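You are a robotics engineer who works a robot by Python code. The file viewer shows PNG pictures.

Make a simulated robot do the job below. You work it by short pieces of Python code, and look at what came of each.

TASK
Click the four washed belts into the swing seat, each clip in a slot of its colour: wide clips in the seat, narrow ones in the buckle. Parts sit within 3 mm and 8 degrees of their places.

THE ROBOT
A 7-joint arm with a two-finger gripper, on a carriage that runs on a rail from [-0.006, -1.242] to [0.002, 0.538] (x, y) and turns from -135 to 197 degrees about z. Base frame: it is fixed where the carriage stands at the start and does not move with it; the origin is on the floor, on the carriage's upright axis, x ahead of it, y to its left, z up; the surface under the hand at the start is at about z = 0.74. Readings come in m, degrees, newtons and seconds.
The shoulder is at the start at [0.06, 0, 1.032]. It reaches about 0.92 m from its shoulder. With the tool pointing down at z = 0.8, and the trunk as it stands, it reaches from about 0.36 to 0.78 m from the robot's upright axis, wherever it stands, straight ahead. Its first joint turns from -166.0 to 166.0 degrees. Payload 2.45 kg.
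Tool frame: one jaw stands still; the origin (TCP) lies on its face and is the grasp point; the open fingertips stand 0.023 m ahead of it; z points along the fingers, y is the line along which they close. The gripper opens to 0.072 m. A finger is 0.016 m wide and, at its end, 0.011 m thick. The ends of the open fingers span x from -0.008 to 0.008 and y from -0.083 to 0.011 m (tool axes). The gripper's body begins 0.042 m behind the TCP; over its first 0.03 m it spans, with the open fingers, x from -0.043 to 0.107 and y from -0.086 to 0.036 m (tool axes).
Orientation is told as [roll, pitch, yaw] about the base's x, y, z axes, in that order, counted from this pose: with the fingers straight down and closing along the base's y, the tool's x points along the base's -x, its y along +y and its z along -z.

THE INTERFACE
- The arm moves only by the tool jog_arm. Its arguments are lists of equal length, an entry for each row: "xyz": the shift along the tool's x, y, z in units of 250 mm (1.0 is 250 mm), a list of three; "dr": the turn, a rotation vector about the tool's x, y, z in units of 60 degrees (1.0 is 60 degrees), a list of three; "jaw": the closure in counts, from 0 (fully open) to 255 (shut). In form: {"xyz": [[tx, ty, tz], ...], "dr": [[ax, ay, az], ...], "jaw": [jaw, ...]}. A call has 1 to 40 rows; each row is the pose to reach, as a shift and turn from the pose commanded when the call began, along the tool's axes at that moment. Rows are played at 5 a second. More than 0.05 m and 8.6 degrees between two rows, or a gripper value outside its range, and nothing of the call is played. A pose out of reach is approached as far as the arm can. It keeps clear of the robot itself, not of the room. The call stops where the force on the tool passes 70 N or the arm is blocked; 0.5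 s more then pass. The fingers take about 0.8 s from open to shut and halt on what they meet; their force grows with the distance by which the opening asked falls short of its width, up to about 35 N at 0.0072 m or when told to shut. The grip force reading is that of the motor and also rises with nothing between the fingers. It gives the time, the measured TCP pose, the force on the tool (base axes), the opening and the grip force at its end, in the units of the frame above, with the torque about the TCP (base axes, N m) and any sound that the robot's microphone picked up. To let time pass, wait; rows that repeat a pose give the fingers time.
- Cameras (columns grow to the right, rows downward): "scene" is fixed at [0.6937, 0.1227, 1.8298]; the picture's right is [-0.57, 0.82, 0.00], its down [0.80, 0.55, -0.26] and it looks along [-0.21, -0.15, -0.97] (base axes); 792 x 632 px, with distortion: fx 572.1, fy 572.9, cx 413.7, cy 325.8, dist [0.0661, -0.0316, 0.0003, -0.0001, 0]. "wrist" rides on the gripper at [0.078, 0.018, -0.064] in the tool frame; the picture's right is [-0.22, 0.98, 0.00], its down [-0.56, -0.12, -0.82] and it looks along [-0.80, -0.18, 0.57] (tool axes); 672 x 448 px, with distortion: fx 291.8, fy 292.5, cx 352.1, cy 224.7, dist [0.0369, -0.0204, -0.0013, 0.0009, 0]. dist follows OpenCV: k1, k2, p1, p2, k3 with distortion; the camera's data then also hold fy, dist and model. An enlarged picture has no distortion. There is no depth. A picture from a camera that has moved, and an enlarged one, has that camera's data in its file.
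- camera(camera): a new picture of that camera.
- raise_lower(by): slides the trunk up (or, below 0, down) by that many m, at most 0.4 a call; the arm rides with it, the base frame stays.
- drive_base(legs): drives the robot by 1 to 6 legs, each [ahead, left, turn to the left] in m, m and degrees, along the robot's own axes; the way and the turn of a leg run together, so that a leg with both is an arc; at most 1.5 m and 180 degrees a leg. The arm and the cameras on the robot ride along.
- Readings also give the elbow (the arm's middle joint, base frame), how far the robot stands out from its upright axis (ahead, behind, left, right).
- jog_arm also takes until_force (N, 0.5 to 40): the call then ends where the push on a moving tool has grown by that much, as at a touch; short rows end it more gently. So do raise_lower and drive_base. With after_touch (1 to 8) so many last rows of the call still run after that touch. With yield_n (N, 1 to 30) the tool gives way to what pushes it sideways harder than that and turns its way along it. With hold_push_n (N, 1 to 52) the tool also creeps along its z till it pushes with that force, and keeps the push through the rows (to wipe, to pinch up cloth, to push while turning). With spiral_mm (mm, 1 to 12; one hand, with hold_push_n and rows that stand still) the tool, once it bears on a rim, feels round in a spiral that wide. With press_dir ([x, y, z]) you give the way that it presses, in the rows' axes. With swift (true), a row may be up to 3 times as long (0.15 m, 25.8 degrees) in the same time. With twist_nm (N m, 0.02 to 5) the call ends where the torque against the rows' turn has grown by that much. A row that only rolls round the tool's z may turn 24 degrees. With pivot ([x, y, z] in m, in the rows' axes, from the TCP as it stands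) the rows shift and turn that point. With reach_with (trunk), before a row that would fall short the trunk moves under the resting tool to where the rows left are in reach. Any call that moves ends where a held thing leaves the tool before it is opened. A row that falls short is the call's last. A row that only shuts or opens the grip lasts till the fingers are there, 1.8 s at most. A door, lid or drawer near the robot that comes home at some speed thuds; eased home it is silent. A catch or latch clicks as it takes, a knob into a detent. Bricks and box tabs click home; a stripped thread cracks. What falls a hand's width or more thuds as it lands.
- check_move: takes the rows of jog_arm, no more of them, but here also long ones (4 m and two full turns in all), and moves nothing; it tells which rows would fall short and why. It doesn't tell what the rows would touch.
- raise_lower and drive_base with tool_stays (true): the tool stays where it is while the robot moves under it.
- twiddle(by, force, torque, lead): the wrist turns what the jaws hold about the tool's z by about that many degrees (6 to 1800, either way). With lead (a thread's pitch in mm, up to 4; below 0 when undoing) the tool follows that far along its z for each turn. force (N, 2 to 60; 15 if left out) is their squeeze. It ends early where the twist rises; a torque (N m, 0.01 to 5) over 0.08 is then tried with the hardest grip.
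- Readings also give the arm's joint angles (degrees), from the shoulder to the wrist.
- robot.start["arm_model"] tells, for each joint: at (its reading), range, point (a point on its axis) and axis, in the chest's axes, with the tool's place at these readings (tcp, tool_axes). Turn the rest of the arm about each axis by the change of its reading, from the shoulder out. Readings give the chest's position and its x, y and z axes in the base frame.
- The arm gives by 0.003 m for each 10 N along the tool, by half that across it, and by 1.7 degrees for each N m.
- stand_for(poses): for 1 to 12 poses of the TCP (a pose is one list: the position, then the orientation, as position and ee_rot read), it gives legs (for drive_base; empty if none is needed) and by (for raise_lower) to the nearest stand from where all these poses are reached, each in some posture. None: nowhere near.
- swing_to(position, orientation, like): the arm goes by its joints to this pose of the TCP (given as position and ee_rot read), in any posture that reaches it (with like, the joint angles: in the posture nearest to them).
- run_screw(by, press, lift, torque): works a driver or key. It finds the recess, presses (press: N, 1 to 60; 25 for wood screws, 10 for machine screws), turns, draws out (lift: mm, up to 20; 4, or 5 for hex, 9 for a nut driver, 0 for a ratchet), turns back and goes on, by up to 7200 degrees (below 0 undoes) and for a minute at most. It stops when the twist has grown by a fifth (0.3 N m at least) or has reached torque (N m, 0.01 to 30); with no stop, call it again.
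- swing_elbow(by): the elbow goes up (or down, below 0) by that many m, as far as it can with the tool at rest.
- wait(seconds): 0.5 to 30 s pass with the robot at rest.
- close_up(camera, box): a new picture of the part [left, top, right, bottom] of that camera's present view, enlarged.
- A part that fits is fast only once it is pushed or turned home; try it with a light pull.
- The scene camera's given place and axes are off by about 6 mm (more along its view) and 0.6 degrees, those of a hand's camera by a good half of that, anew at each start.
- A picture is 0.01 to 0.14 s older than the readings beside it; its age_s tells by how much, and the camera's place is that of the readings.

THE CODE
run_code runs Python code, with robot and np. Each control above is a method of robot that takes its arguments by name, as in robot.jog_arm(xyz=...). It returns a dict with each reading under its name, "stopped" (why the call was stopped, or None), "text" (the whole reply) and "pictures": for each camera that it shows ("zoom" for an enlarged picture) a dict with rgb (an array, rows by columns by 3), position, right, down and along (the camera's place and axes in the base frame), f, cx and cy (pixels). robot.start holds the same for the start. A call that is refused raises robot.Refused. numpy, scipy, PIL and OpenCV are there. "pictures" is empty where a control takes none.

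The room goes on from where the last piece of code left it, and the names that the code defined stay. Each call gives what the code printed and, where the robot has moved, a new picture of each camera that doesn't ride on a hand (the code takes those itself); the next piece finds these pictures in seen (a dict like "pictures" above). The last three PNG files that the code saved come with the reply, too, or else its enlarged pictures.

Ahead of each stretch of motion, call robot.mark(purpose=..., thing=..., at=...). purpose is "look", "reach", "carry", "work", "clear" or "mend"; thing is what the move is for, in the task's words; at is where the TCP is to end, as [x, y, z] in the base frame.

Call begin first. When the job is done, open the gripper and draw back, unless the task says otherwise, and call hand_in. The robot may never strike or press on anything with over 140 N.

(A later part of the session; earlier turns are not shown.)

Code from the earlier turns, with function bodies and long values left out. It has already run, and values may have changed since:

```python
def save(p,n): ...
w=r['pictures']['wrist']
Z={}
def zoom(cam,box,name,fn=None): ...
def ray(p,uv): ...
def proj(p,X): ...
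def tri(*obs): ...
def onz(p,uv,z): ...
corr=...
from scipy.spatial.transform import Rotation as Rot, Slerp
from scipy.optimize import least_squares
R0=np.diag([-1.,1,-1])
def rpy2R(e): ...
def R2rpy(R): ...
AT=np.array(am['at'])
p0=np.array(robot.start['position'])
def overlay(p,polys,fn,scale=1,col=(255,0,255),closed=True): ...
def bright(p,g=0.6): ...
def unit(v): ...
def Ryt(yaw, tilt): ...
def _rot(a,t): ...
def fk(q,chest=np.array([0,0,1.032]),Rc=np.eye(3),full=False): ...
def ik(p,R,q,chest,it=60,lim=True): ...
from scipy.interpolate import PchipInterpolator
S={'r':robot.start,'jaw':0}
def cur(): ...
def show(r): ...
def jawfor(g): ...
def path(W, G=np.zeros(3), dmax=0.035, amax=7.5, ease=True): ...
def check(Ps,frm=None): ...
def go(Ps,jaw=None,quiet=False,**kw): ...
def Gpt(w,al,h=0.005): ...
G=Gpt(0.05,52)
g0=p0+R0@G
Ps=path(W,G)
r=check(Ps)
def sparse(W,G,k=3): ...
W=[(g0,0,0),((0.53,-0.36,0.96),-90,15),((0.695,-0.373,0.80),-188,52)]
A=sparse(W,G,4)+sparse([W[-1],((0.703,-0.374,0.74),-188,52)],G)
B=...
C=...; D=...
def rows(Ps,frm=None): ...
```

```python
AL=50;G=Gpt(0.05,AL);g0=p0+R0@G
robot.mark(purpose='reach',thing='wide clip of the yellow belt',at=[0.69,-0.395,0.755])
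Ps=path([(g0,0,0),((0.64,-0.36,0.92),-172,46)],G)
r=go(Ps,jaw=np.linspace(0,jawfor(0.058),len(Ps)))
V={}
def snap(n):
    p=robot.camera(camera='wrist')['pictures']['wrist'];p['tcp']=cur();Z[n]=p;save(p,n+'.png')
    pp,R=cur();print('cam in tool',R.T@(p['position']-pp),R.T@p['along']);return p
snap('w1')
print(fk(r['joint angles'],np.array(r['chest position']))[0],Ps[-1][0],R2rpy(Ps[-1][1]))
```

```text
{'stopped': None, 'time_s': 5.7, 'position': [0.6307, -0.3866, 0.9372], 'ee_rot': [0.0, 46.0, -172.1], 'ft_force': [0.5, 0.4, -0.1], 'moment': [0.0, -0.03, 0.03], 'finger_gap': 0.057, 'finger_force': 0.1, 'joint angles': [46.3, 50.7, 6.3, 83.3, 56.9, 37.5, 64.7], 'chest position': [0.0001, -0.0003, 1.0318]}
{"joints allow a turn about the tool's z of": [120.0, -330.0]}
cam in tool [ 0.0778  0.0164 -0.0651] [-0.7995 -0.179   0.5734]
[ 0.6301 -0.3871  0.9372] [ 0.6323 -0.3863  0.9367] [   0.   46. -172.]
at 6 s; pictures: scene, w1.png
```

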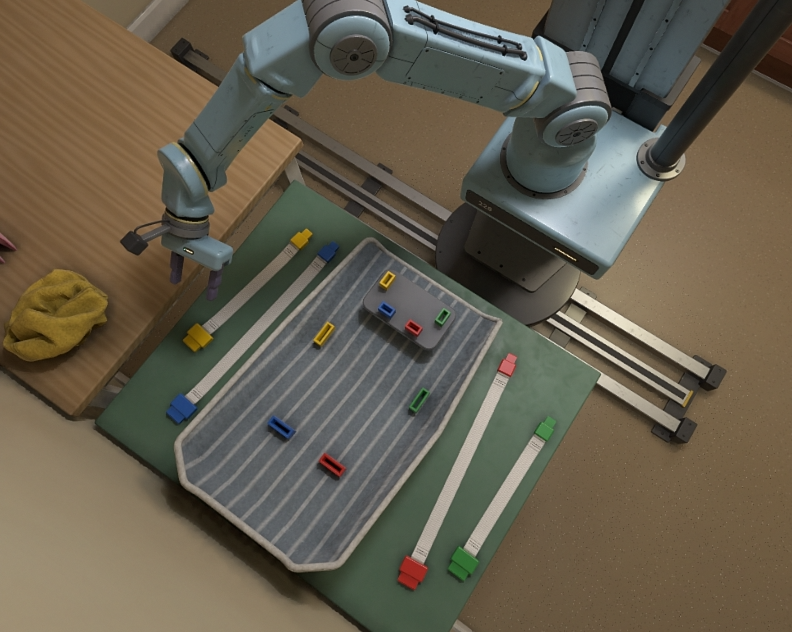

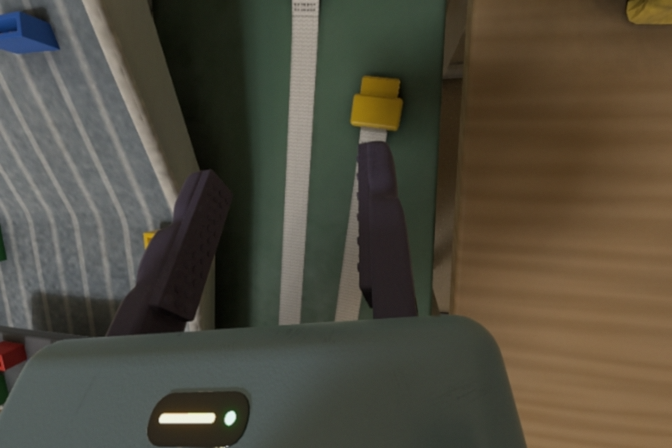

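```python
zoom('wrist',[322,68,434,143],'w1_yW');zoom('wrist',[0,0,112,75],'w1_bS');zoom('scene',[110,195,250,307],'grip1')
print({k:v for k,v in Z['w1'].items() if k!='rgb'});print({k:v for k,v in Z['w1_yW'].items() if k!='rgb'})
print(S['r']['text'])
```

```text
{'position': array([ 0.6401, -0.4019,  1.0384]), 'right': array([-0.0162, -0.9875, -0.1572]), 'down': array([-0.9859, -0.0103,  0.1667]), 'along': array([-0.1662,  0.1577, -0.9734]), 'f': 291.8, 'cx': 352.1, 'cy': 224.7, 'fy': 292.5, 'dist': array([ 0.0369, -0.0204, -0.0013,  0.0009,  0.    ]), 'model': 'radial', 'age_s': 0.104, 'tcp': (array([ 0.6307, -0.3866,  0.9372]), array([[ 0.6881,  0.1374,  0.7125],
       [ 0.0955, -0.9905,  0.0989],
       [ 0.7193, -0.    , -0.6947]]))}
{'position': array([ 0.6401, -0.4019,  1.0384]), 'right': array([-0.0162, -0.9875, -0.1572]), 'down': array([-0.9859, -0.0103,  0.1667]), 'along': array([-0.1662,  0.1577, -0.9734]), 'f': 1761.2, 'cx': 180.9, 'cy': 934.8, 'age_s': 0.104}
time_s: 5.7
position: [0.6307, -0.3866, 0.9372]
ee_rot: [0.0, 46.0, -172.1]
ft_force: [0.5, 0.4, -0.1]
moment: [0.0, -0.03, 0.03]
finger_gap: 0.057
finger_force: 0.1
joint angles: [46.3, 50.7, 6.3, 83.3, 56.9, 37.5, 64.7]
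elbow: [0.2973, -0.2427, 1.2609]
joints allow a turn about the tool's z of: [120.0, -330.0]
trunk travel left (down, up): [-0.515, 0.075]
robot x, y, heading: [-0.0032, 0.0011, 0.0]
stands out: [0.657, 0.228, 0.748, 1.453]
chest position: [0.0001, -0.0003, 1.0318]
chest axes: [[1.0, 0.0, 0.0], [0.0, 1.0, 0.0001], [0.0, -0.0001, 1.0]]
at 6 s; pictures: w1_yW.png, w1_bS.png, grip1.png
```

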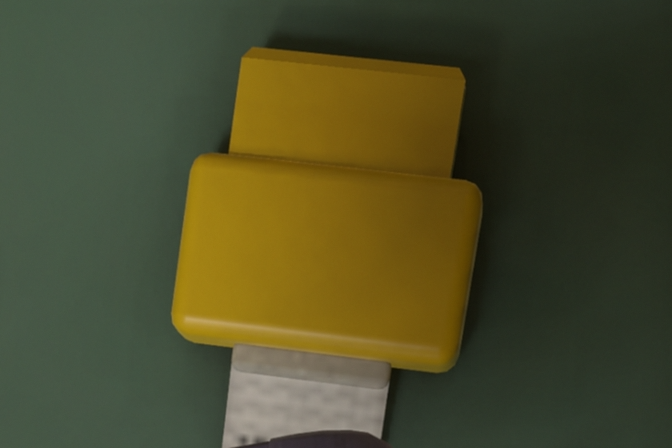

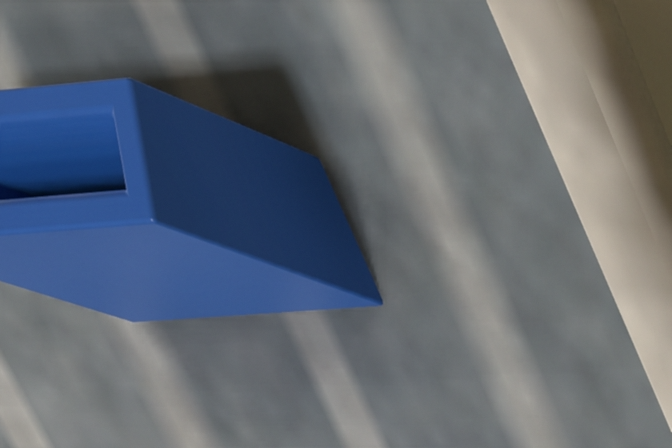

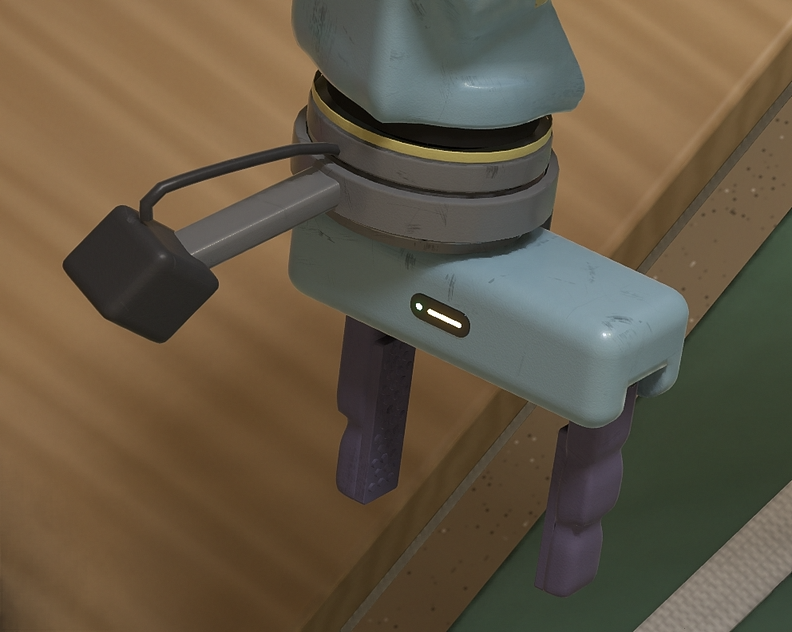

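```python
for n in('w0','w_buckle','w_yb','w_br','w_y','w_rim','f_fix','f_mov'): Z[n]['view']='v0'
for n in('w1','w1_yW','w1_bS'): Z[n]['view']='v1'
VIEW={'v0':Z['w0'],'v1':Z['w1']}
CT=np.array([0.078,0.0172,-0.0648]); RCT=np.stack([R0.T@w['right'],R0.T@w['down'],R0.T@w['along']],1)
u_,_,v_=np.linalg.svd(RCT);RCT=u_@v_
def camR(p):
    M=np.stack([p['right'],p['down'],p['along']],1);u,_,v=np.linalg.svd(M);return u@v
TOOL={'v0':((p0+fk(AT)[0])/2,R0),'v1':(np.array([0.6305,-0.3868,0.9372]),cur()[1])}
OBS=[] # point name, picture, uv, sigma px
for k,(a,A_,b,B_) in corr.items():
    for i in range(4): OBS+=[(k+str(i),a,A_[i],1.5),(k+str(i),b,B_[i],1.5)]
OBS+=[('bS0','w1_bS',(155,222),2),('bS3','w1_bS',(132,78),2),
('yWa','w1_yW',(241,57),2),('yWa','yb_wide',(393,206),2.5),('yWb','w1_yW',(465,80),2),('yWb','yb_wide',(325,142),2.5),('yWc','w1_yW',(328,252),3),('yWc','yb_wide',(420,115),2.5),
('yNa','yb_narrow',(303,174),2),('yNa','w_yb',(150,103),2),('yNb','yb_narrow',(341,205),2),('yNb','w_yb',(233,98),2)]
# finger corners: view, picture, uv, x, gap or None
FOBS=[('v1','grip1',(364,504),.008,None),('v1','grip1',(399,485),-.008,None),('v1','grip1',(534,586),.008,.057),('v0','grip',(189,391),-.008,.0723),('v0','grip',(416,528),-.008,None),
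('v0','f_fix',(229,82),.008,None),('v0','f_mov',(348,59),.008,.0723),('v0','f_mov',(491,203),-.008,.0723)]
CAL={'s':np.zeros(6),'w':np.zeros(6),'v':{}}
def fixed(p,C=None):
    C=C or CAL;q=dict(p);R=camR(p);o=np.array(p['position'],float)
    c=C['w']+C['v'].get(p['view'],0) if 'view' in p else C['s']
    o=o+R@c[:3];R=R@Rot.from_rotvec(c[3:]).as_matrix()
    q.update(position=o,right=R[:,0],down=R[:,1],along=R[:,2]);return q
PTS={}
def ba(verbose=True):
    names=sorted({o[0] for o in OBS if sum(x[0]==o[0] for x in OBS)>1});vs=sorted({Z[o[1]]['view'] for o in OBS if 'view' in Z[o[1]]})
    X0=[tri(*[(fixed(Z[o[1]]),o[2]) for o in OBS if o[0]==n])[0] for n in names]
    ob=[o for o in OBS if o[0] in names];pics={o[1] for o in ob}|{o[1] for o in FOBS}
    def un(x): return {'s':x[:6],'w':x[6:12],'v':{v:x[14+6*i:20+6*i] for i,v in enumerate(vs)}},x[14+6*len(vs):].reshape(-1,3)
    def pj(p,X):
        if p.get('dist') is not None: return proj(p,X)[0]
        d=X-p['position'];z=d@p['along'];return np.array([p['cx']+p['f']*(d@p['right'])/z,p['cy']+p['f']*(d@p['down'])/z])
    def f(x):
        C,X=un(x);F={n:fixed(Z[n],C) for n in pics};r=[]
        for n,pn,uv,s in ob: r+=list((pj(F[pn],X[names.index(n)])-uv)/s)
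        for v,pn,uv,xx,g in FOBS:
            t=np.array([xx,x[12] if g is None else -g-x[12],0.023+x[13]])
            if 'view' in Z[pn]:
                Rt=camR(Z[pn])@RCT.T;pt=Z[pn]['position']-Rt@CT;r+=list((pj(fixed(Z[pn],{'w':C['w'],'v':{}}),pt+Rt@t)-uv)/5)
            else: pt,Rt=TOOL[v];r+=list((pj(F[pn],pt+Rt@t)-uv)/5)
        r+=list(x[:6]/np.r_[.005,.005,.008,[.008]*3])+list(x[6:12]/np.r_[.0025,.0025,.004,[.005]*3])+[x[12]/.002,x[13]/.001]
        for v in vs: r+=list(C['v'][v]/np.r_[[.0005]*3,[.001]*3])
        return np.array(r)
    s=least_squares(f,np.r_[np.zeros(14+6*len(vs)),np.ravel(X0)],x_scale=1e-3,loss='soft_l1',f_scale=2)
    C,X=un(s.x);CAL.update(C);PTS.update(dict(zip(names,X)))
    sd=np.sqrt(np.diag(np.linalg.inv(s.jac.T@s.jac)))
    print('cost',s.cost,'n',len(s.fun)-len(s.x),'scene',C['s'],'wrist',C['w'],'sd',sd[6:12],'pad',s.x[12:14])
    if verbose: print(C['v'])
    for i,o in enumerate(ob):
        if np.hypot(*s.fun[2*i:2*i+2])>2.5: print('  big',o,s.fun[2*i:2*i+2]*o[3])
    return dict(zip(names,sd[14+6*len(vs):].reshape(-1,3)))
sd=ba()
def slot(k):
    P=np.array([PTS[k+str(i)] for i in range(4)]);ey=(P[1]-P[0]+P[2]-P[3])/2; ex=(P[3]-P[0]+P[2]-P[1])/2
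    print(k,P.mean(0),'ex',ex,'ey',ey,'sd',sd[k+'0']);return P.mean(0)
for k in corr: slot(k)
for k in('yWa','yWb','yWc','yNa','yNb'): print(k,PTS[k],sd[k])
```

```text
cost 16.19807495693159 n 53 scene [-0.0018  0.001  -0.0163  0.0031  0.0074  0.0083] wrist [-0.0025 -0.0017  0.0041 -0.0064 -0.003  -0.0036] sd [0.0005 0.0009 0.0013 0.0024 0.002  0.0029] pad [ 0.0008 -0.0007]
{'v0': array([-0.0001,  0.0001,  0.0002, -0.0004, -0.0004,  0.0003]), 'v1': array([ 0.0001,  0.0001,  0.    , -0.    ,  0.0003, -0.0004])}
yB [ 0.4221 -0.1149  0.8435] ex [ 0.0281 -0.0005  0.0003] ey [0.0005 0.016  0.0008] sd [0.0009 0.0013 0.0017]
bB [ 0.4699 -0.0836  0.8436] ex [ 0.0159 -0.0001 -0.0003] ey [0.0002 0.0274 0.0004] sd [0.001  0.0013 0.0016]
rB [ 0.4705 -0.0239  0.8436] ex [ 0.0161 -0.     -0.0001] ey [-0.0001  0.0271  0.0011] sd [0.0011 0.0015 0.0016]
yS [ 0.5648 -0.1653  0.7936] ex [ 0.0444 -0.0007 -0.0001] ey [0.0001 0.0159 0.0004] sd [0.001  0.0011 0.0017]
gS [0.5684 0.0554 0.7934] ex [ 0.0445 -0.0005 -0.0003] ey [0.     0.0153 0.    ] sd [0.0013 0.0017 0.0017]
bS [ 0.7462 -0.1132  0.8496] ex [ 0.0166  0.     -0.0002] ey [-0.0001  0.044   0.0005] sd [0.0014 0.0012 0.0015]
rS [ 0.7479 -0.0028  0.8496] ex [ 0.0164  0.0002 -0.0001] ey [0.0004 0.0442 0.0002] sd [0.0015 0.0014 0.0015]
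yWa [ 0.7273 -0.3625  0.7462] [0.0014 0.0007 0.0032]
yWb [ 0.7223 -0.3967  0.7451] [0.0014 0.0008 0.0037]
yWc [ 0.6979 -0.3759  0.7463] [0.0012 0.0007 0.0036]
yNa [ 0.3999 -0.3401  0.749 ] [0.0008 0.0009 0.0025]
yNb [ 0.4024 -0.3222  0.7502] [0.0008 0.001  0.0024]
at 6 s; pictures: none, as the robot has not moved
```

```python
def yt(R,ref):
    e=R2rpy(R);y=e[2];y+=360*np.round((ref-y)/360);return y,e[1]
def here(G,ref):
    p,R=cur();y,t=yt(R,ref);return (p+R@G,y,t)
def shot(v,boxes=()):
    p=snap(v);p['view']=v;VIEW[v]=p;TOOL[v]=cur()
    for i,b in enumerate(boxes): zoom('wrist',b,v+'_'+str(i))['view']=v
def boxat(v,X,k=6):
    uv=proj(fixed(Z[v]),np.array(X))[0];W_,H_=672/k,448/k
    l=np.clip(uv[0]-W_/2,0,672-W_);t=np.clip(uv[1]-H_/2,0,448-H_);return [int(l),int(t),int(l)+int(W_),int(t)+int(round(H_))]
def wz(v,X,name,k=6):
    p=zoom('wrist',boxat(v,X,k),v+'_'+name);p['view']=v;return p
def sz(X,name,k=6):
    uv=proj(fixed(Z['s0']),np.array(X))[0];W_,H_=792/k,632/k
    l=np.clip(uv[0]-W_/2,0,792-W_);t=np.clip(uv[1]-H_/2,0,632-H_);return zoom('scene',[int(l),int(t),int(l)+int(W_),int(t)+int(H_)],name)
G=Gpt(0.052,AL)
Ps=path([here(G,-172),((0.697,-0.3757,0.746+0.03),-188.1,AL)],G,dmax=0.03)
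r=go(Ps)
shot('v2');wz('v2',(0.705,-0.377,0.747),'yW',3)
```

```text
{'stopped': None, 'time_s': 7.6, 'position': [0.6798, -0.3989, 0.7924], 'ee_rot': [0.3, 50.0, 172.3], 'ft_force': [-0.4, 0.9, -0.7], 'moment': [-0.02, -0.02, 0.01], 'finger_gap': 0.057, 'finger_force': 0.0, 'joint angles': [47.9, 69.6, 17.5, 75.4, 106.8, 16.1, 29.4], 'chest position': [0.0, -0.0003, 1.0321]}
{"joints allow a turn about the tool's z of": [210.0, -220.0]}
cam in tool [ 0.0776  0.018  -0.0653] [-0.7995 -0.179   0.5734]
at 8 s; pictures: scene, v2.png, v2_yW.png
```

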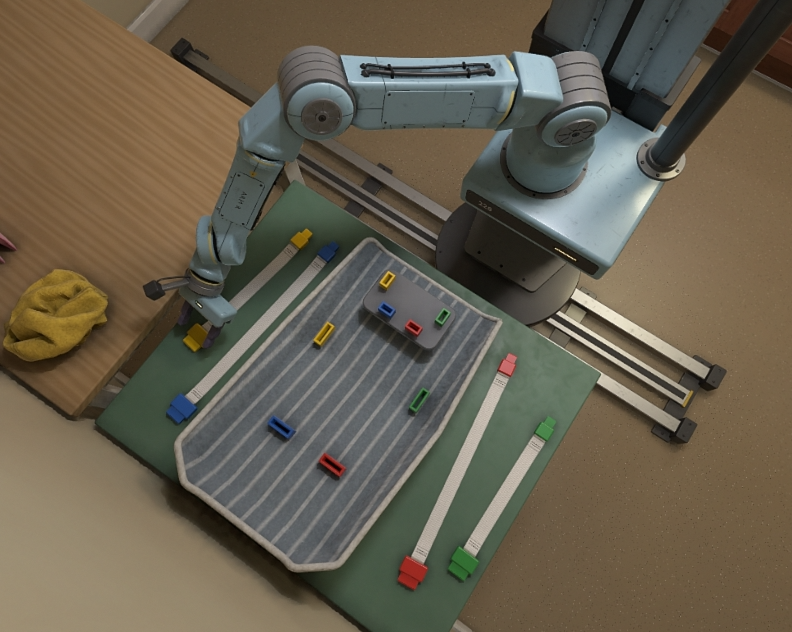

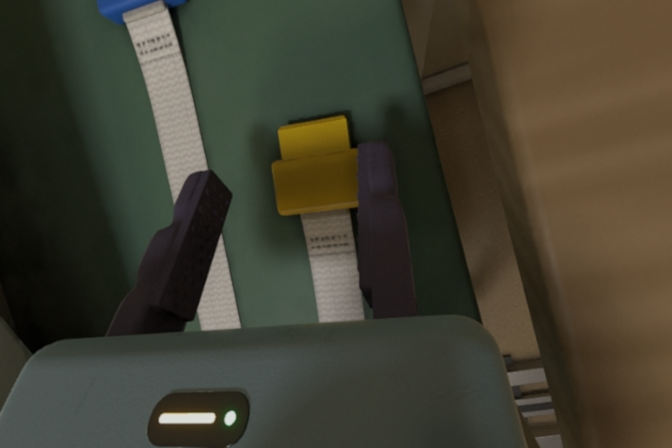

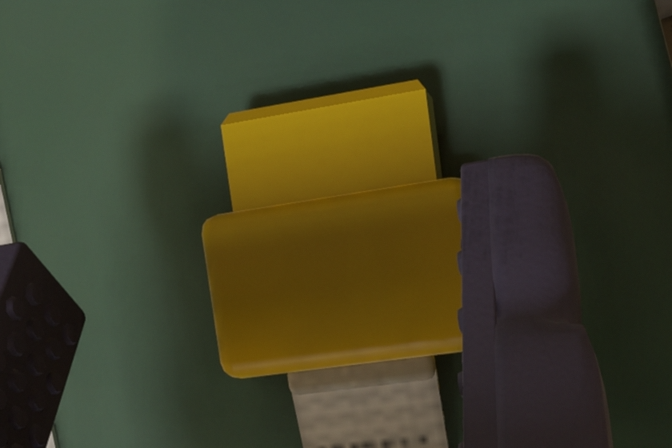

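```python
OBS+=[('yWa','v2_yW',(221,124),1.2),('yWb','v2_yW',(426,89),1.2),('yWd','v2_yW',(229,113),1.2),('yWd','w1_yW',(251,47),1.5),('yWe','v2_yW',(418,80),1.2),('yWe','w1_yW',(460,68),1.5)]
sd=ba()
for k in('yWa','yWb','yWc','yWd','yWe','yNa','yNb'): print(k,PTS[k],sd[k])
print(np.linalg.norm(PTS['yWa']-PTS['yWb']))
def boxpolys(c,Rm,lo,hi):
    x0,y0,z0=lo;x1,y1,z1=hi
    P=[[(x0,y0,z),(x1,y0,z),(x1,y1,z),(x0,y1,z)] for z in(z0,z1)]+[[(x,y,z0),(x,y,z1)] for x in(x0,x1) for y in(y0,y1)]
    return [c+np.array(p)@Rm.T for p in P]
def clippolys(c,Rm,wide=True,L=0.028,T=0.012,TL=0.016,TT=0.006):
    bw,tw=(0.046,0.034) if wide else (0.03,0.018)
    return boxpolys(c,Rm,(-L/2,-bw/2,-T/2),(L/2,bw/2,T/2))+boxpolys(c,Rm,(L/2,-tw/2,-TT/2),(L/2+TL,tw/2,TT/2))
def Rz(a): return Rot.from_euler('z',a,degrees=True).as_matrix()
e=PTS['yWa']-PTS['yWb'];ang=np.degrees(np.arctan2(-e[0],e[1]));print(ang)
c=(PTS['yWa']+PTS['yWb'])/2-Rz(ang)@np.array([0.0285,0,0.003]);print(c)
for n in('v2_yW','w1_yW','yb_wide'): overlay(bright(fixed(Z[n]),0.7),clippolys(c,Rz(ang)),'o_'+n+'.png')
```

```text
cost 16.863512660921867 n 59 scene [-0.0021  0.0012 -0.0156  0.0034  0.0074  0.0084] wrist [-0.0026 -0.0017  0.0043 -0.0063 -0.0031 -0.0035] sd [0.0005 0.0009 0.0012 0.0023 0.0019 0.0029] pad [ 0.0007 -0.0007]
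{'v0': array([-0.0001,  0.0001,  0.0002, -0.0003, -0.0004,  0.0002]), 'v1': array([ 0.0002,  0.0003, -0.    , -0.0001,  0.0004, -0.0003]), 'v2': array([-0.0001, -0.0001,  0.    ,  0.0001, -0.0001, -0.    ])}
yWa [ 0.7268 -0.3625  0.7471] [0.0011 0.0006 0.0021]
yWb [ 0.7221 -0.3968  0.7445] [0.0012 0.0006 0.0029]
yWc [ 0.6976 -0.3759  0.7466] [0.0011 0.0006 0.003 ]
yWd [ 0.7283 -0.3641  0.7464] [0.0011 0.0007 0.0025]
yWe [ 0.7243 -0.3958  0.7429] [0.0017 0.0006 0.0047]
yNa [ 0.3998 -0.3402  0.7492] [0.0008 0.0009 0.0023]
yNb [ 0.4023 -0.3223  0.7503] [0.0008 0.0009 0.0023]
0.03471047853307286
-7.692923600659959
[ 0.6962 -0.3758  0.7428]
at 8 s; pictures: o_v2_yW.png, o_w1_yW.png, o_yb_wide.png
```

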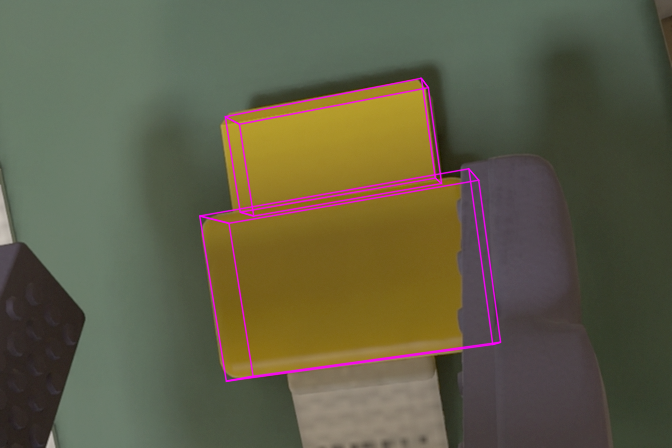

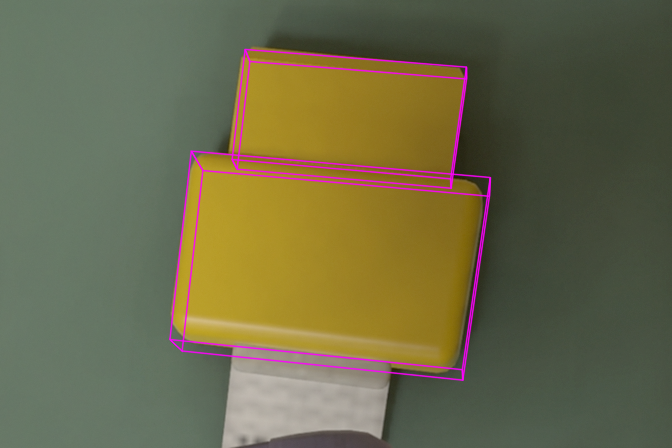

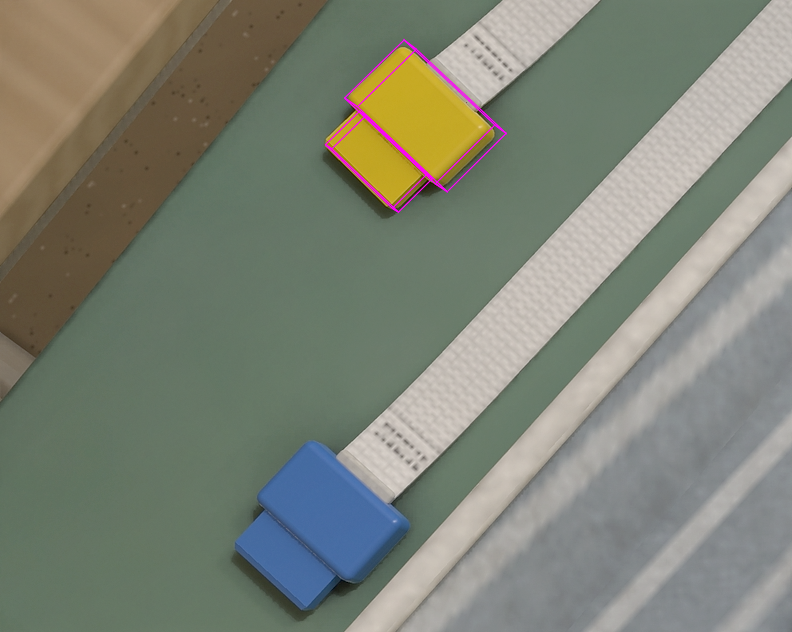

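```python
def line(G,pts,R): return [(np.array(x)-R@G,R) for x in pts]
Rg=Ryt(-187.9,AL)
zs=[0.771,0.766,0.761,0.756,0.752,0.750]+list(np.arange(0.749,0.7385,-0.001))
r=go(line(G,[(0.696,-0.3756,z) for z in zs],Rg),until_force=3)
print(here(G,-188));print(r['text'])
```

```text
{'stopped': "stopped in row 13: the force on the tool changed by as much as was asked; the commanded pose now lies on the row's line, as far along as the tool got", 'time_s': 10.8, 'position': [0.6813, -0.4003, 0.7614], 'ee_rot': [-0.2, 50.0, 172.1], 'ft_force': [-0.5, -0.4, 0.8], 'moment': [0.01, 0.02, 0.0], 'finger_gap': 0.057, 'finger_force': 0.1, 'joint angles': [46.8, 73.1, 15.7, 72.9, 108.5, 18.4, 27.1], 'chest position': [0.0001, -0.0002, 1.032]}
{"joints allow a turn about the tool's z of": [210.0, -220.0], 'stopped in row 13': "the force on the tool changed by as much as was asked; the commanded pose now lies on the row's line, as far along as the tool got"}
(array([ 0.6972, -0.3762,  0.7455]), np.float64(-187.9), np.float64(50.00000000000002))
time_s: 10.8
position: [0.6813, -0.4003, 0.7614]
ee_rot: [-0.2, 50.0, 172.1]
ft_force: [-0.5, -0.4, 0.8]
moment: [0.01, 0.02, 0.0]
finger_gap: 0.057
finger_force: 0.1
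joint angles: [46.8, 73.1, 15.7, 72.9, 108.5, 18.4, 27.1]
elbow: [0.341, -0.283, 1.117]
joints allow a turn about the tool's z of: [210.0, -220.0]
trunk travel left (down, up): [-0.515, 0.075]
robot x, y, heading: [-0.0032, 0.0011, 0.0]
stands out: [0.713, 0.228, 0.748, 1.453]
chest position: [0.0001, -0.0002, 1.032]
chest axes: [[1.0, 0.0, 0.0], [0.0, 1.0, 0.0], [0.0, 0.0, 1.0]]
stopped in row 13: the force on the tool changed by as much as was asked; the commanded pose now lies on the row's line, as far along as the tool got
at 11 s; pictures: scene
```

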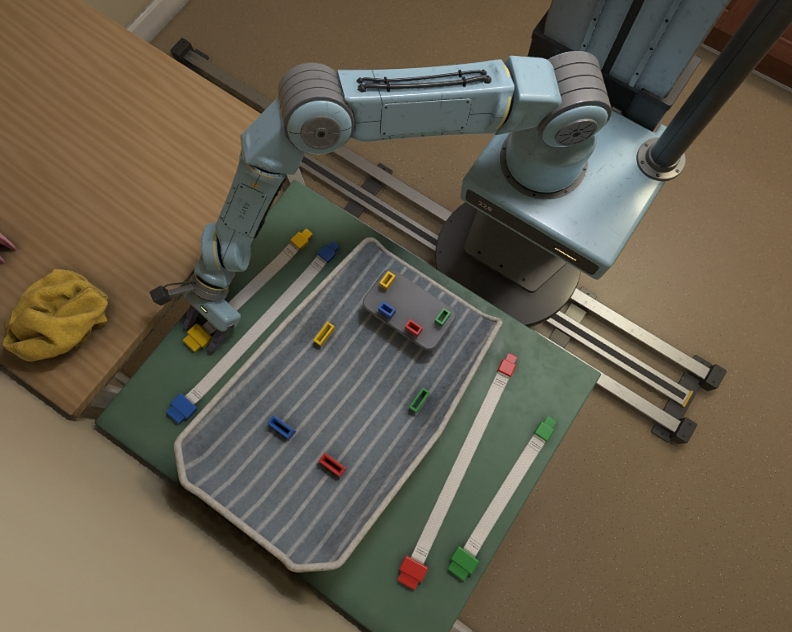

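```python
shot('v3');wz('v3',(0.705,-0.377,0.747),'yW',3)
def campose(v):
    Rt=camR(Z[v])@RCT.T;return Z[v]['position']-Rt@CT,Rt
pt,Rt=campose('v3');print(pt+Rt@G,R2rpy(Rt))
```

```text
cam in tool [ 0.0774  0.0168 -0.0657] [-0.7979 -0.1781  0.5759]
[ 0.6963 -0.3757  0.7457] [ -0.1717  50.0226 171.9582]
at 11 s; pictures: v3.png, v3_yW.png
```

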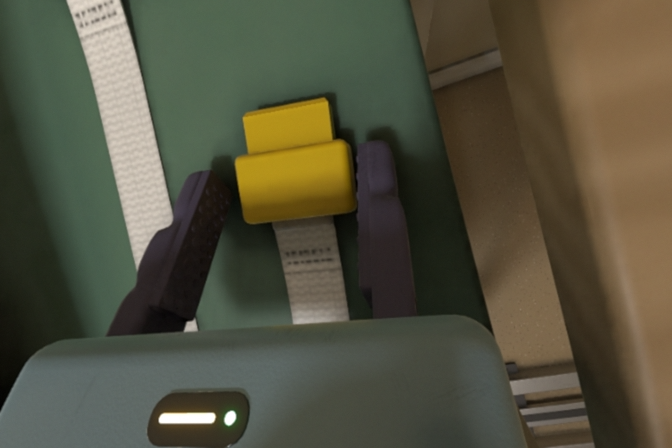

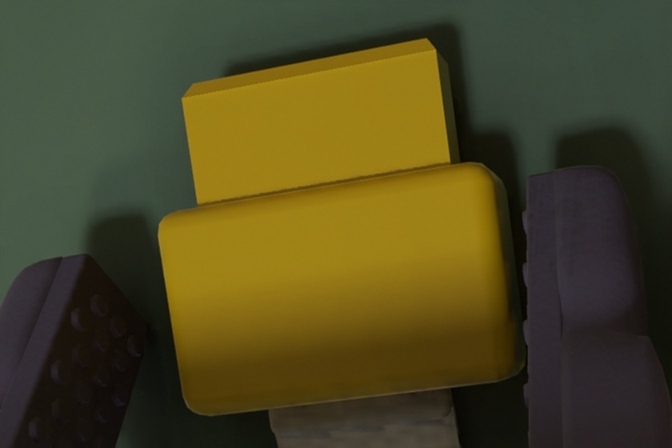

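```python
def rel(ds,jaw=None,**kw):
    p,R=cur();return go([(p+np.array(d),R) for d in ds],jaw=jaw,**kw)
p,R=cur();d=np.array([0,0,0.0008])-R[:,1]*0.002
r=rel([d,d,d],jaw=[jawfor(0.05),255,255])
shot('v4');wz('v4',(0.705,-0.377,0.747),'yW',3)
OBS+=[('yWa','v3_yW',(182,97),1.2),('yWb','v3_yW',(436,51),1.2),('yWd','v3_yW',(192,84),1.2),('yWe','v3_yW',(427,38),1.2)]
sd=ba()
for k in('yWa','yWb','yWc','yWd','yWe','yNa','yNb'): print(k,PTS[k],sd[k])
```

```text
{'stopped': None, 'time_s': 11.9, 'position': [0.6818, -0.3986, 0.7607], 'ee_rot': [-0.4, 49.8, 171.8], 'ft_force': [0.8, 0.0, 1.0], 'moment': [-0.02, -0.01, 0.0], 'finger_gap': 0.0441, 'finger_force': 35.0, 'joint angles': [47.0, 73.1, 16.1, 73.0, 107.7, 17.8, 28.0], 'chest position': [0.0001, -0.0002, 1.032]}
{'mean force': [0.16, -0.33, 0.36], "joints allow a turn about the tool's z of": [210.0, -220.0]}
cam in tool [ 0.0784  0.0185 -0.0668] [-0.7989 -0.1788  0.5743]
cost 18.818034817407572 n 67 scene [-0.002   0.0018 -0.0143  0.0045  0.0068  0.0087] wrist [-0.0026 -0.0016  0.0046 -0.0066 -0.0034 -0.004 ] sd [0.0005 0.0009 0.0012 0.0022 0.0019 0.0029] pad [ 0.0006 -0.001 ]
{'v0': array([-0.    ,  0.0001,  0.0002, -0.0003, -0.0003,  0.0003]), 'v1': array([ 0.0001,  0.0002, -0.    , -0.    ,  0.0004, -0.0004]), 'v2': array([-0.0006, -0.0001,  0.0001,  0.    , -0.0003, -0.0001]), 'v3': array([ 0.0005,  0.    ,  0.    , -0.    ,  0.0002,  0.0001])}
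yWa [ 0.7262 -0.3624  0.7487] [0.001  0.0006 0.0017]
yWb [ 0.7212 -0.3964  0.7473] [0.0012 0.0005 0.0025]
yWc [ 0.6972 -0.3757  0.7484] [0.0011 0.0006 0.0028]
yWd [ 0.7277 -0.3639  0.7479] [0.001  0.0006 0.0018]
yWe [ 0.723  -0.3956  0.7474] [0.0013 0.0005 0.0029]
yNa [ 0.3998 -0.3404  0.7501] [0.0008 0.0009 0.0023]
yNb [ 0.4023 -0.3226  0.7513] [0.0008 0.0009 0.0022]
at 12 s; pictures: scene, v4.png, v4_yW.png
```

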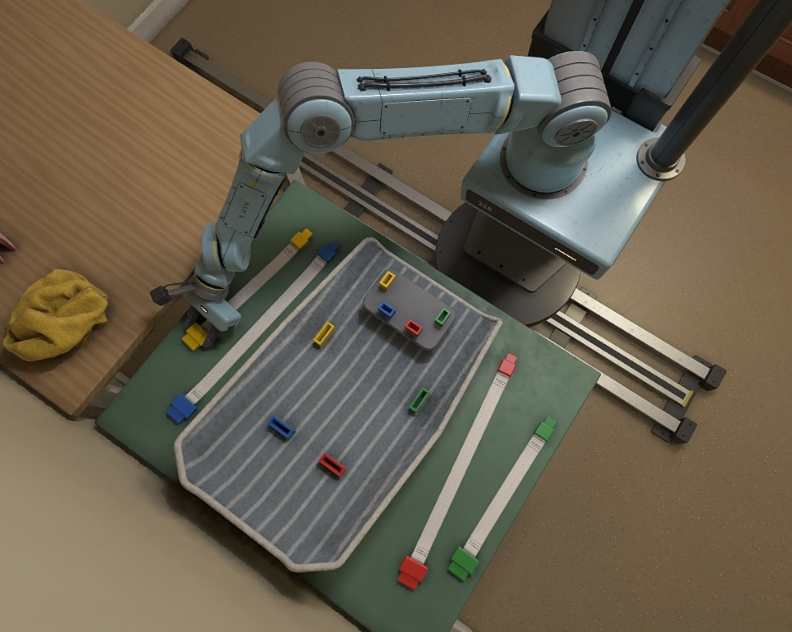

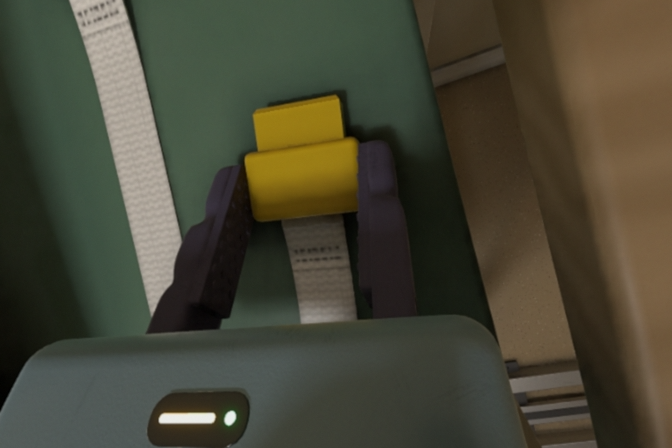

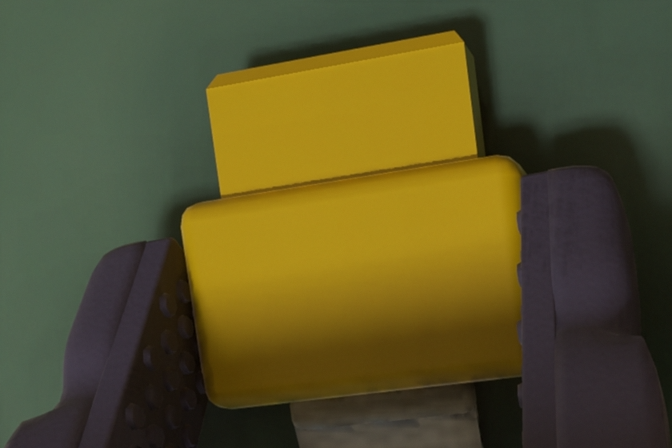

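```python
def cur():
    r=S['r']
    if S.get('for') is not r:
        p=robot.camera(camera='wrist')['pictures']['wrist'];Rt=camR(p)@RCT.T
        S['pose']=(p['position']-Rt@CT,Rt);S['for']=r
    return S['pose']
a=onz(fixed(Z['v4_yW']),(206,88),0.7485);b=onz(fixed(Z['v4_yW']),(464,42),0.7485);print(a,b,np.linalg.norm(a-b))
p,R=cur();t=Rz(-8)[:,0]
TIP=R.T@((a+b)/2+t*0.0015-np.array([0,0,0.0027])-p);print('tip in tool',TIP,R2rpy(R),R.T@(a-b))
G=Gpt(0.044,AL)
robot.mark(purpose='carry',thing='wide clip of the yellow belt',at=[0.587,-0.15,0.825])
Ps=path([here(G,-188),((0.696,-0.374,0.79),-186,44),((0.685,-0.355,0.895),-160,10)],G,dmax=0.025)
r=go(Ps);shot('v5');sz((0.56,-0.33,0.78),'s5',3)
```

```text
[ 0.7264 -0.3656  0.7485] [ 0.7208 -0.4     0.7485] 0.03490442115710767
tip in tool [ 0.0145 -0.0225  0.0428] [ -0.4697  49.7513 171.7803] [ 0.0004 -0.0349  0.0008]
{'stopped': None, 'time_s': 14.4, 'position': [0.6934, -0.3723, 0.9142], 'ee_rot': [0.3, 10.2, -160.0], 'ft_force': [-0.3, 1.2, -1.2], 'moment': [0.01, 0.0, -0.01], 'finger_gap': 0.0441, 'finger_force': 34.1, 'joint angles': [25.4, 70.1, -25.1, 37.1, 9.2, 84.2, 92.3], 'chest position': [-0.0017, 0.0017, 1.0337]}
{"joints allow a turn about the tool's z of": [90.0, -280.0]}
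cam in tool [ 0.078   0.0172 -0.0648] [-0.7985 -0.1782  0.5751]
at 14 s; pictures: scene, v5.png, s5.png
```

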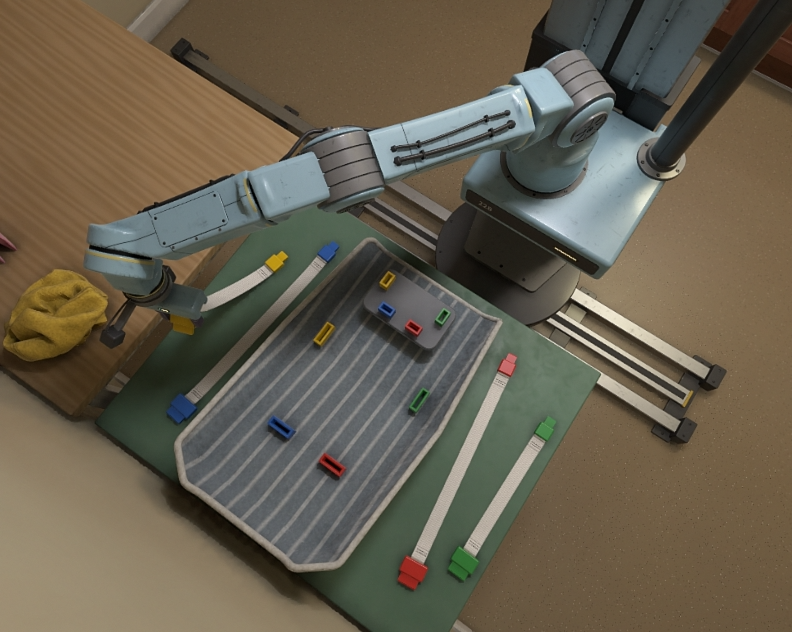

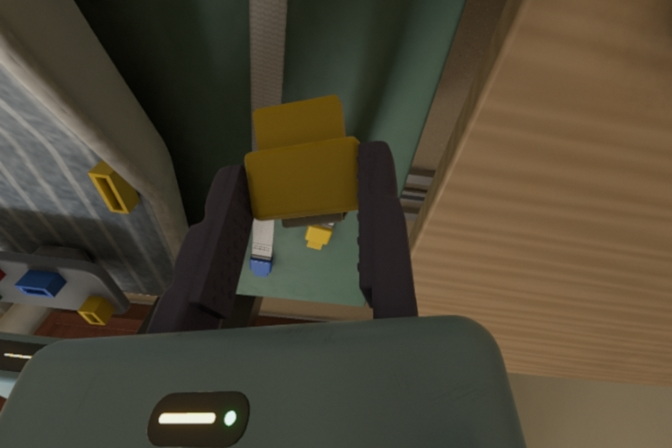

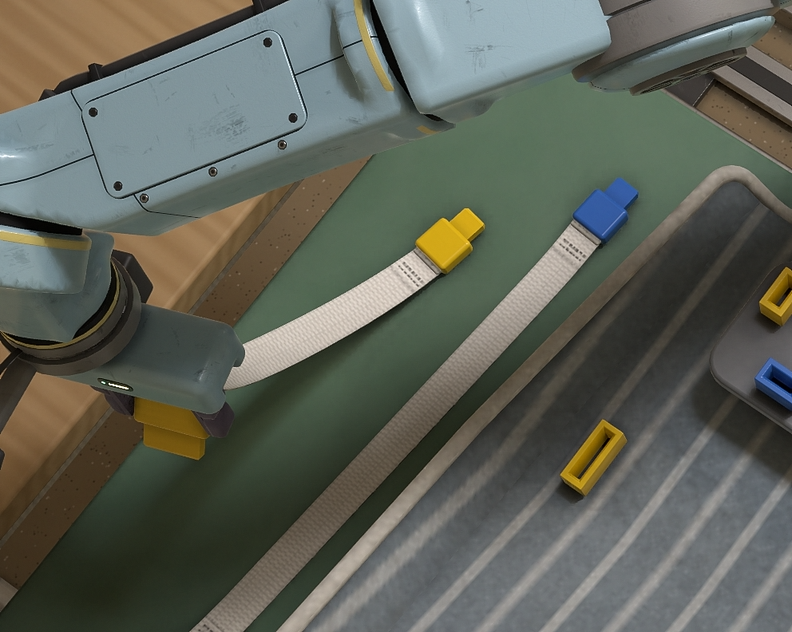

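```python
for n,X in(('yS',slot('yS')),('bB',slot('bB')),('yB',slot('yB'))):
    p=wz('v5',X,n);overlay(bright(fixed(p),0.7),[[PTS[n+str(i)]] for i in range(4)],'v5_'+n+'.png');print(proj(fixed(p),np.array([PTS[n+str(i)] for i in range(4)])).round(1).tolist())
print(onz(fixed(Z['s5']),(443,243),0.751))
```

```text
yS [ 0.5644 -0.1661  0.7942] ex [ 0.0443 -0.0007 -0.0001] ey [0.0001 0.0158 0.0004] sd [0.0009 0.0009 0.0016]
bB [ 0.4698 -0.0845  0.844 ] ex [ 0.0159 -0.0001 -0.0003] ey [0.0002 0.0274 0.0004] sd [0.001  0.0011 0.0016]
yB [ 0.4221 -0.1157  0.844 ] ex [ 0.0281 -0.0005  0.0003] ey [0.0005 0.0159 0.0007] sd [0.0009 0.001  0.0017]
[[457.7, 341.0], [350.0, 329.4], [212.0, 96.5], [333.5, 110.0]]
[[329.5, 257.2], [155.9, 239.9], [93.8, 188.4], [274.6, 203.0]]
[[426.1, 257.4], [332.5, 254.0], [258.0, 180.7], [353.9, 189.7]]
[ 0.496  -0.3481  0.751 ]
at 14 s; pictures: v5_yS.png, v5_bB.png, v5_yB.png
```

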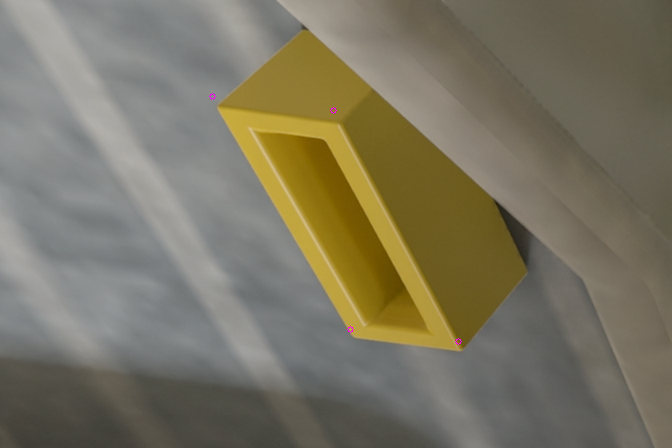

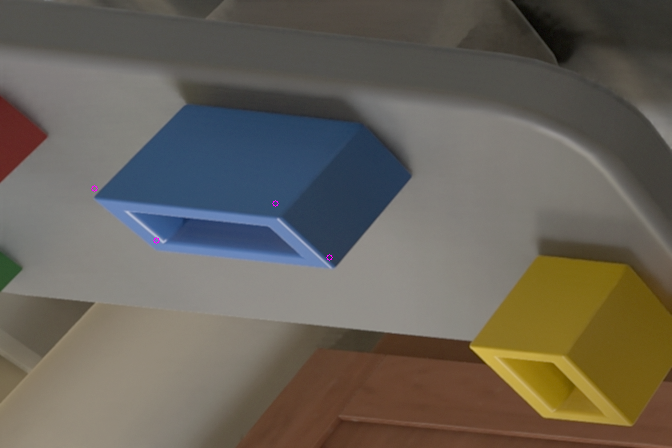

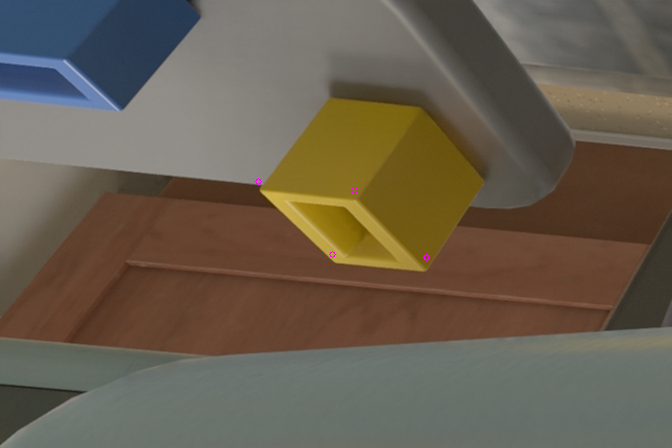

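```python
def addslot(k,pic,uvs,s=1.5):
    global OBS
    OBS+=[(k+str(i),pic,uv,s) for i,uv in enumerate(uvs) if uv is not None]
addslot('yS','v5_yS',[(461,351),(352,337),(217,107),(341,122)]);addslot('bB','v5_bB',[(333,268),(159,250),(94,197),(279,216)]);addslot('yB','v5_yB',[(427,271),(334,263),(260,190),(358,198)])
sd=ba();yS=slot('yS');slot('yB');slot('bB')
W=[here(TIP,-160),((0.60,-0.24,0.865),-112,-25),(yS+[0.002,-0.004,0.04],-92,-39.5),(yS+[0,0,0.012],-90.85,-40.25)]
Ps=path(W,TIP,dmax=0.028);check(Ps);print(len(Ps));print(np.array([p+R@TIP for p,R in Ps]))
```

```text
cost 21.895474272033724 n 91 scene [-0.0037  0.0012 -0.0136  0.0048  0.0081  0.0093] wrist [-0.0027 -0.0008  0.0045 -0.0051 -0.0039 -0.0028] sd [0.0004 0.0008 0.001  0.0014 0.0017 0.0023] pad [ 0.0005 -0.0017]
{'v0': array([-0.0001,  0.0002,  0.0002, -0.0004, -0.0004,  0.0002]), 'v1': array([ 0.0001,  0.0003,  0.    , -0.0002,  0.0004, -0.0005]), 'v2': array([-0.0006, -0.    ,  0.0001,  0.    , -0.0003, -0.0001]), 'v3': array([ 0.0005,  0.    , -0.    ,  0.    ,  0.0002,  0.0001]), 'v5': array([-0.0001, -0.0003, -0.0001,  0.0003, -0.0002,  0.0002])}
yS [ 0.5639 -0.1665  0.7954] ex [ 0.0441 -0.0009 -0.0002] ey [0.0003 0.016  0.0003] sd [0.0007 0.0007 0.0011]
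yB [ 0.4219 -0.1162  0.8453] ex [ 0.0281 -0.0005 -0.0002] ey [0.0007 0.0161 0.0005] sd [0.0008 0.0009 0.0012]
bB [ 0.4696 -0.0851  0.8453] ex [ 0.0159 -0.     -0.0003] ey [0.0005 0.0276 0.0002] sd [0.0009 0.0009 0.0011]
every row is in reach
15
[[ 0.7006 -0.3418  0.8749]
 [ 0.6898 -0.3355  0.8747]
 [ 0.6758 -0.3256  0.8743]
 [ 0.6624 -0.3143  0.8735]
 [ 0.6494 -0.3018  0.8724]
 [ 0.6369 -0.2883  0.8711]
 [ 0.6248 -0.2738  0.8695]
 [ 0.6132 -0.2586  0.8676]
 [ 0.6019 -0.2428  0.8654]
 [ 0.5914 -0.2253  0.8622]
 [ 0.5819 -0.206   0.8571]
 [ 0.5733 -0.1871  0.8496]
 [ 0.566  -0.1707  0.8359]
 [ 0.5641 -0.167   0.8167]
 [ 0.5639 -0.1665  0.8074]]
at 14 s; pictures: scene
```

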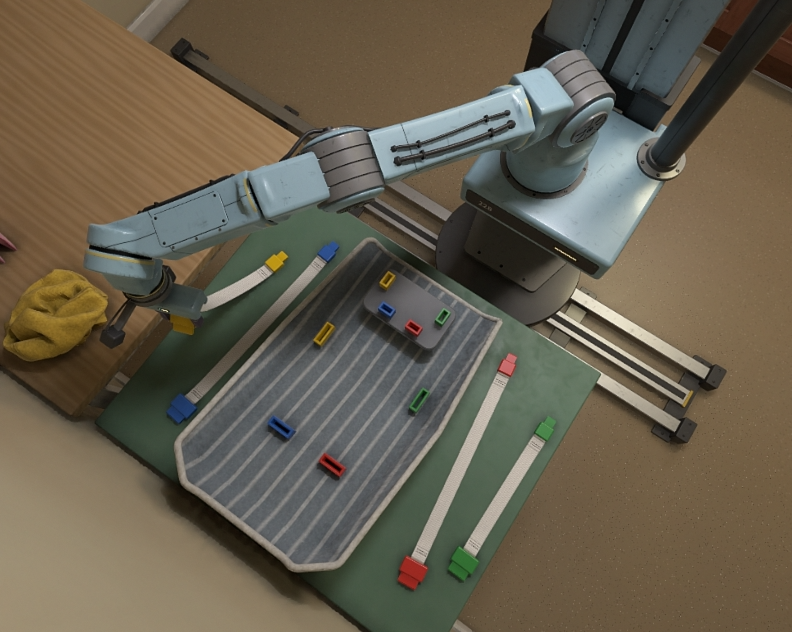

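```python
W=[here(TIP,-160),((0.595,-0.24,0.857),-112,-25),(yS+[0.001,-0.004,0.033],-92,-39.5),(yS+[0,0,0.010],-90.9,-40.25)]
r=go(path(W,TIP,dmax=0.028));shot('v6');p=wz('v6',yS+[0,0,0.008],'yS',3);print(here(TIP,-90))
print(proj(fixed(p),np.array([PTS['yS'+str(i)] for i in range(4)])).round(1).tolist())
sz(yS,'s6',4)
```

```text
{'stopped': None, 'time_s': 17.9, 'position': [0.5869, -0.1518, 0.8481], 'ee_rot': [0.2, -40.0, -91.3], 'ft_force': [0.1, 0.9, -1.0], 'moment': [0.0, 0.02, 0.01], 'finger_gap': 0.0441, 'finger_force': 34.6, 'joint angles': [-23.8, 60.9, -42.4, 99.7, -16.6, 32.5, 90.0], 'chest position': [-0.0018, 0.0016, 1.0337]}
{"joints allow a turn about the tool's z of": [170.0, -290.0]}
cam in tool [ 0.078   0.0172 -0.0648] [-0.7984 -0.1782  0.5751]
(array([ 0.564 , -0.1676,  0.8052]), np.float64(-91.2810950813135), np.float64(-40.20333165300373))
[[202.6, 214.2], [137.8, 173.3], [482.0, 91.2], [506.3, 143.8]]
at 18 s; pictures: scene, v6.png, v6_yS.png, s6.png
```

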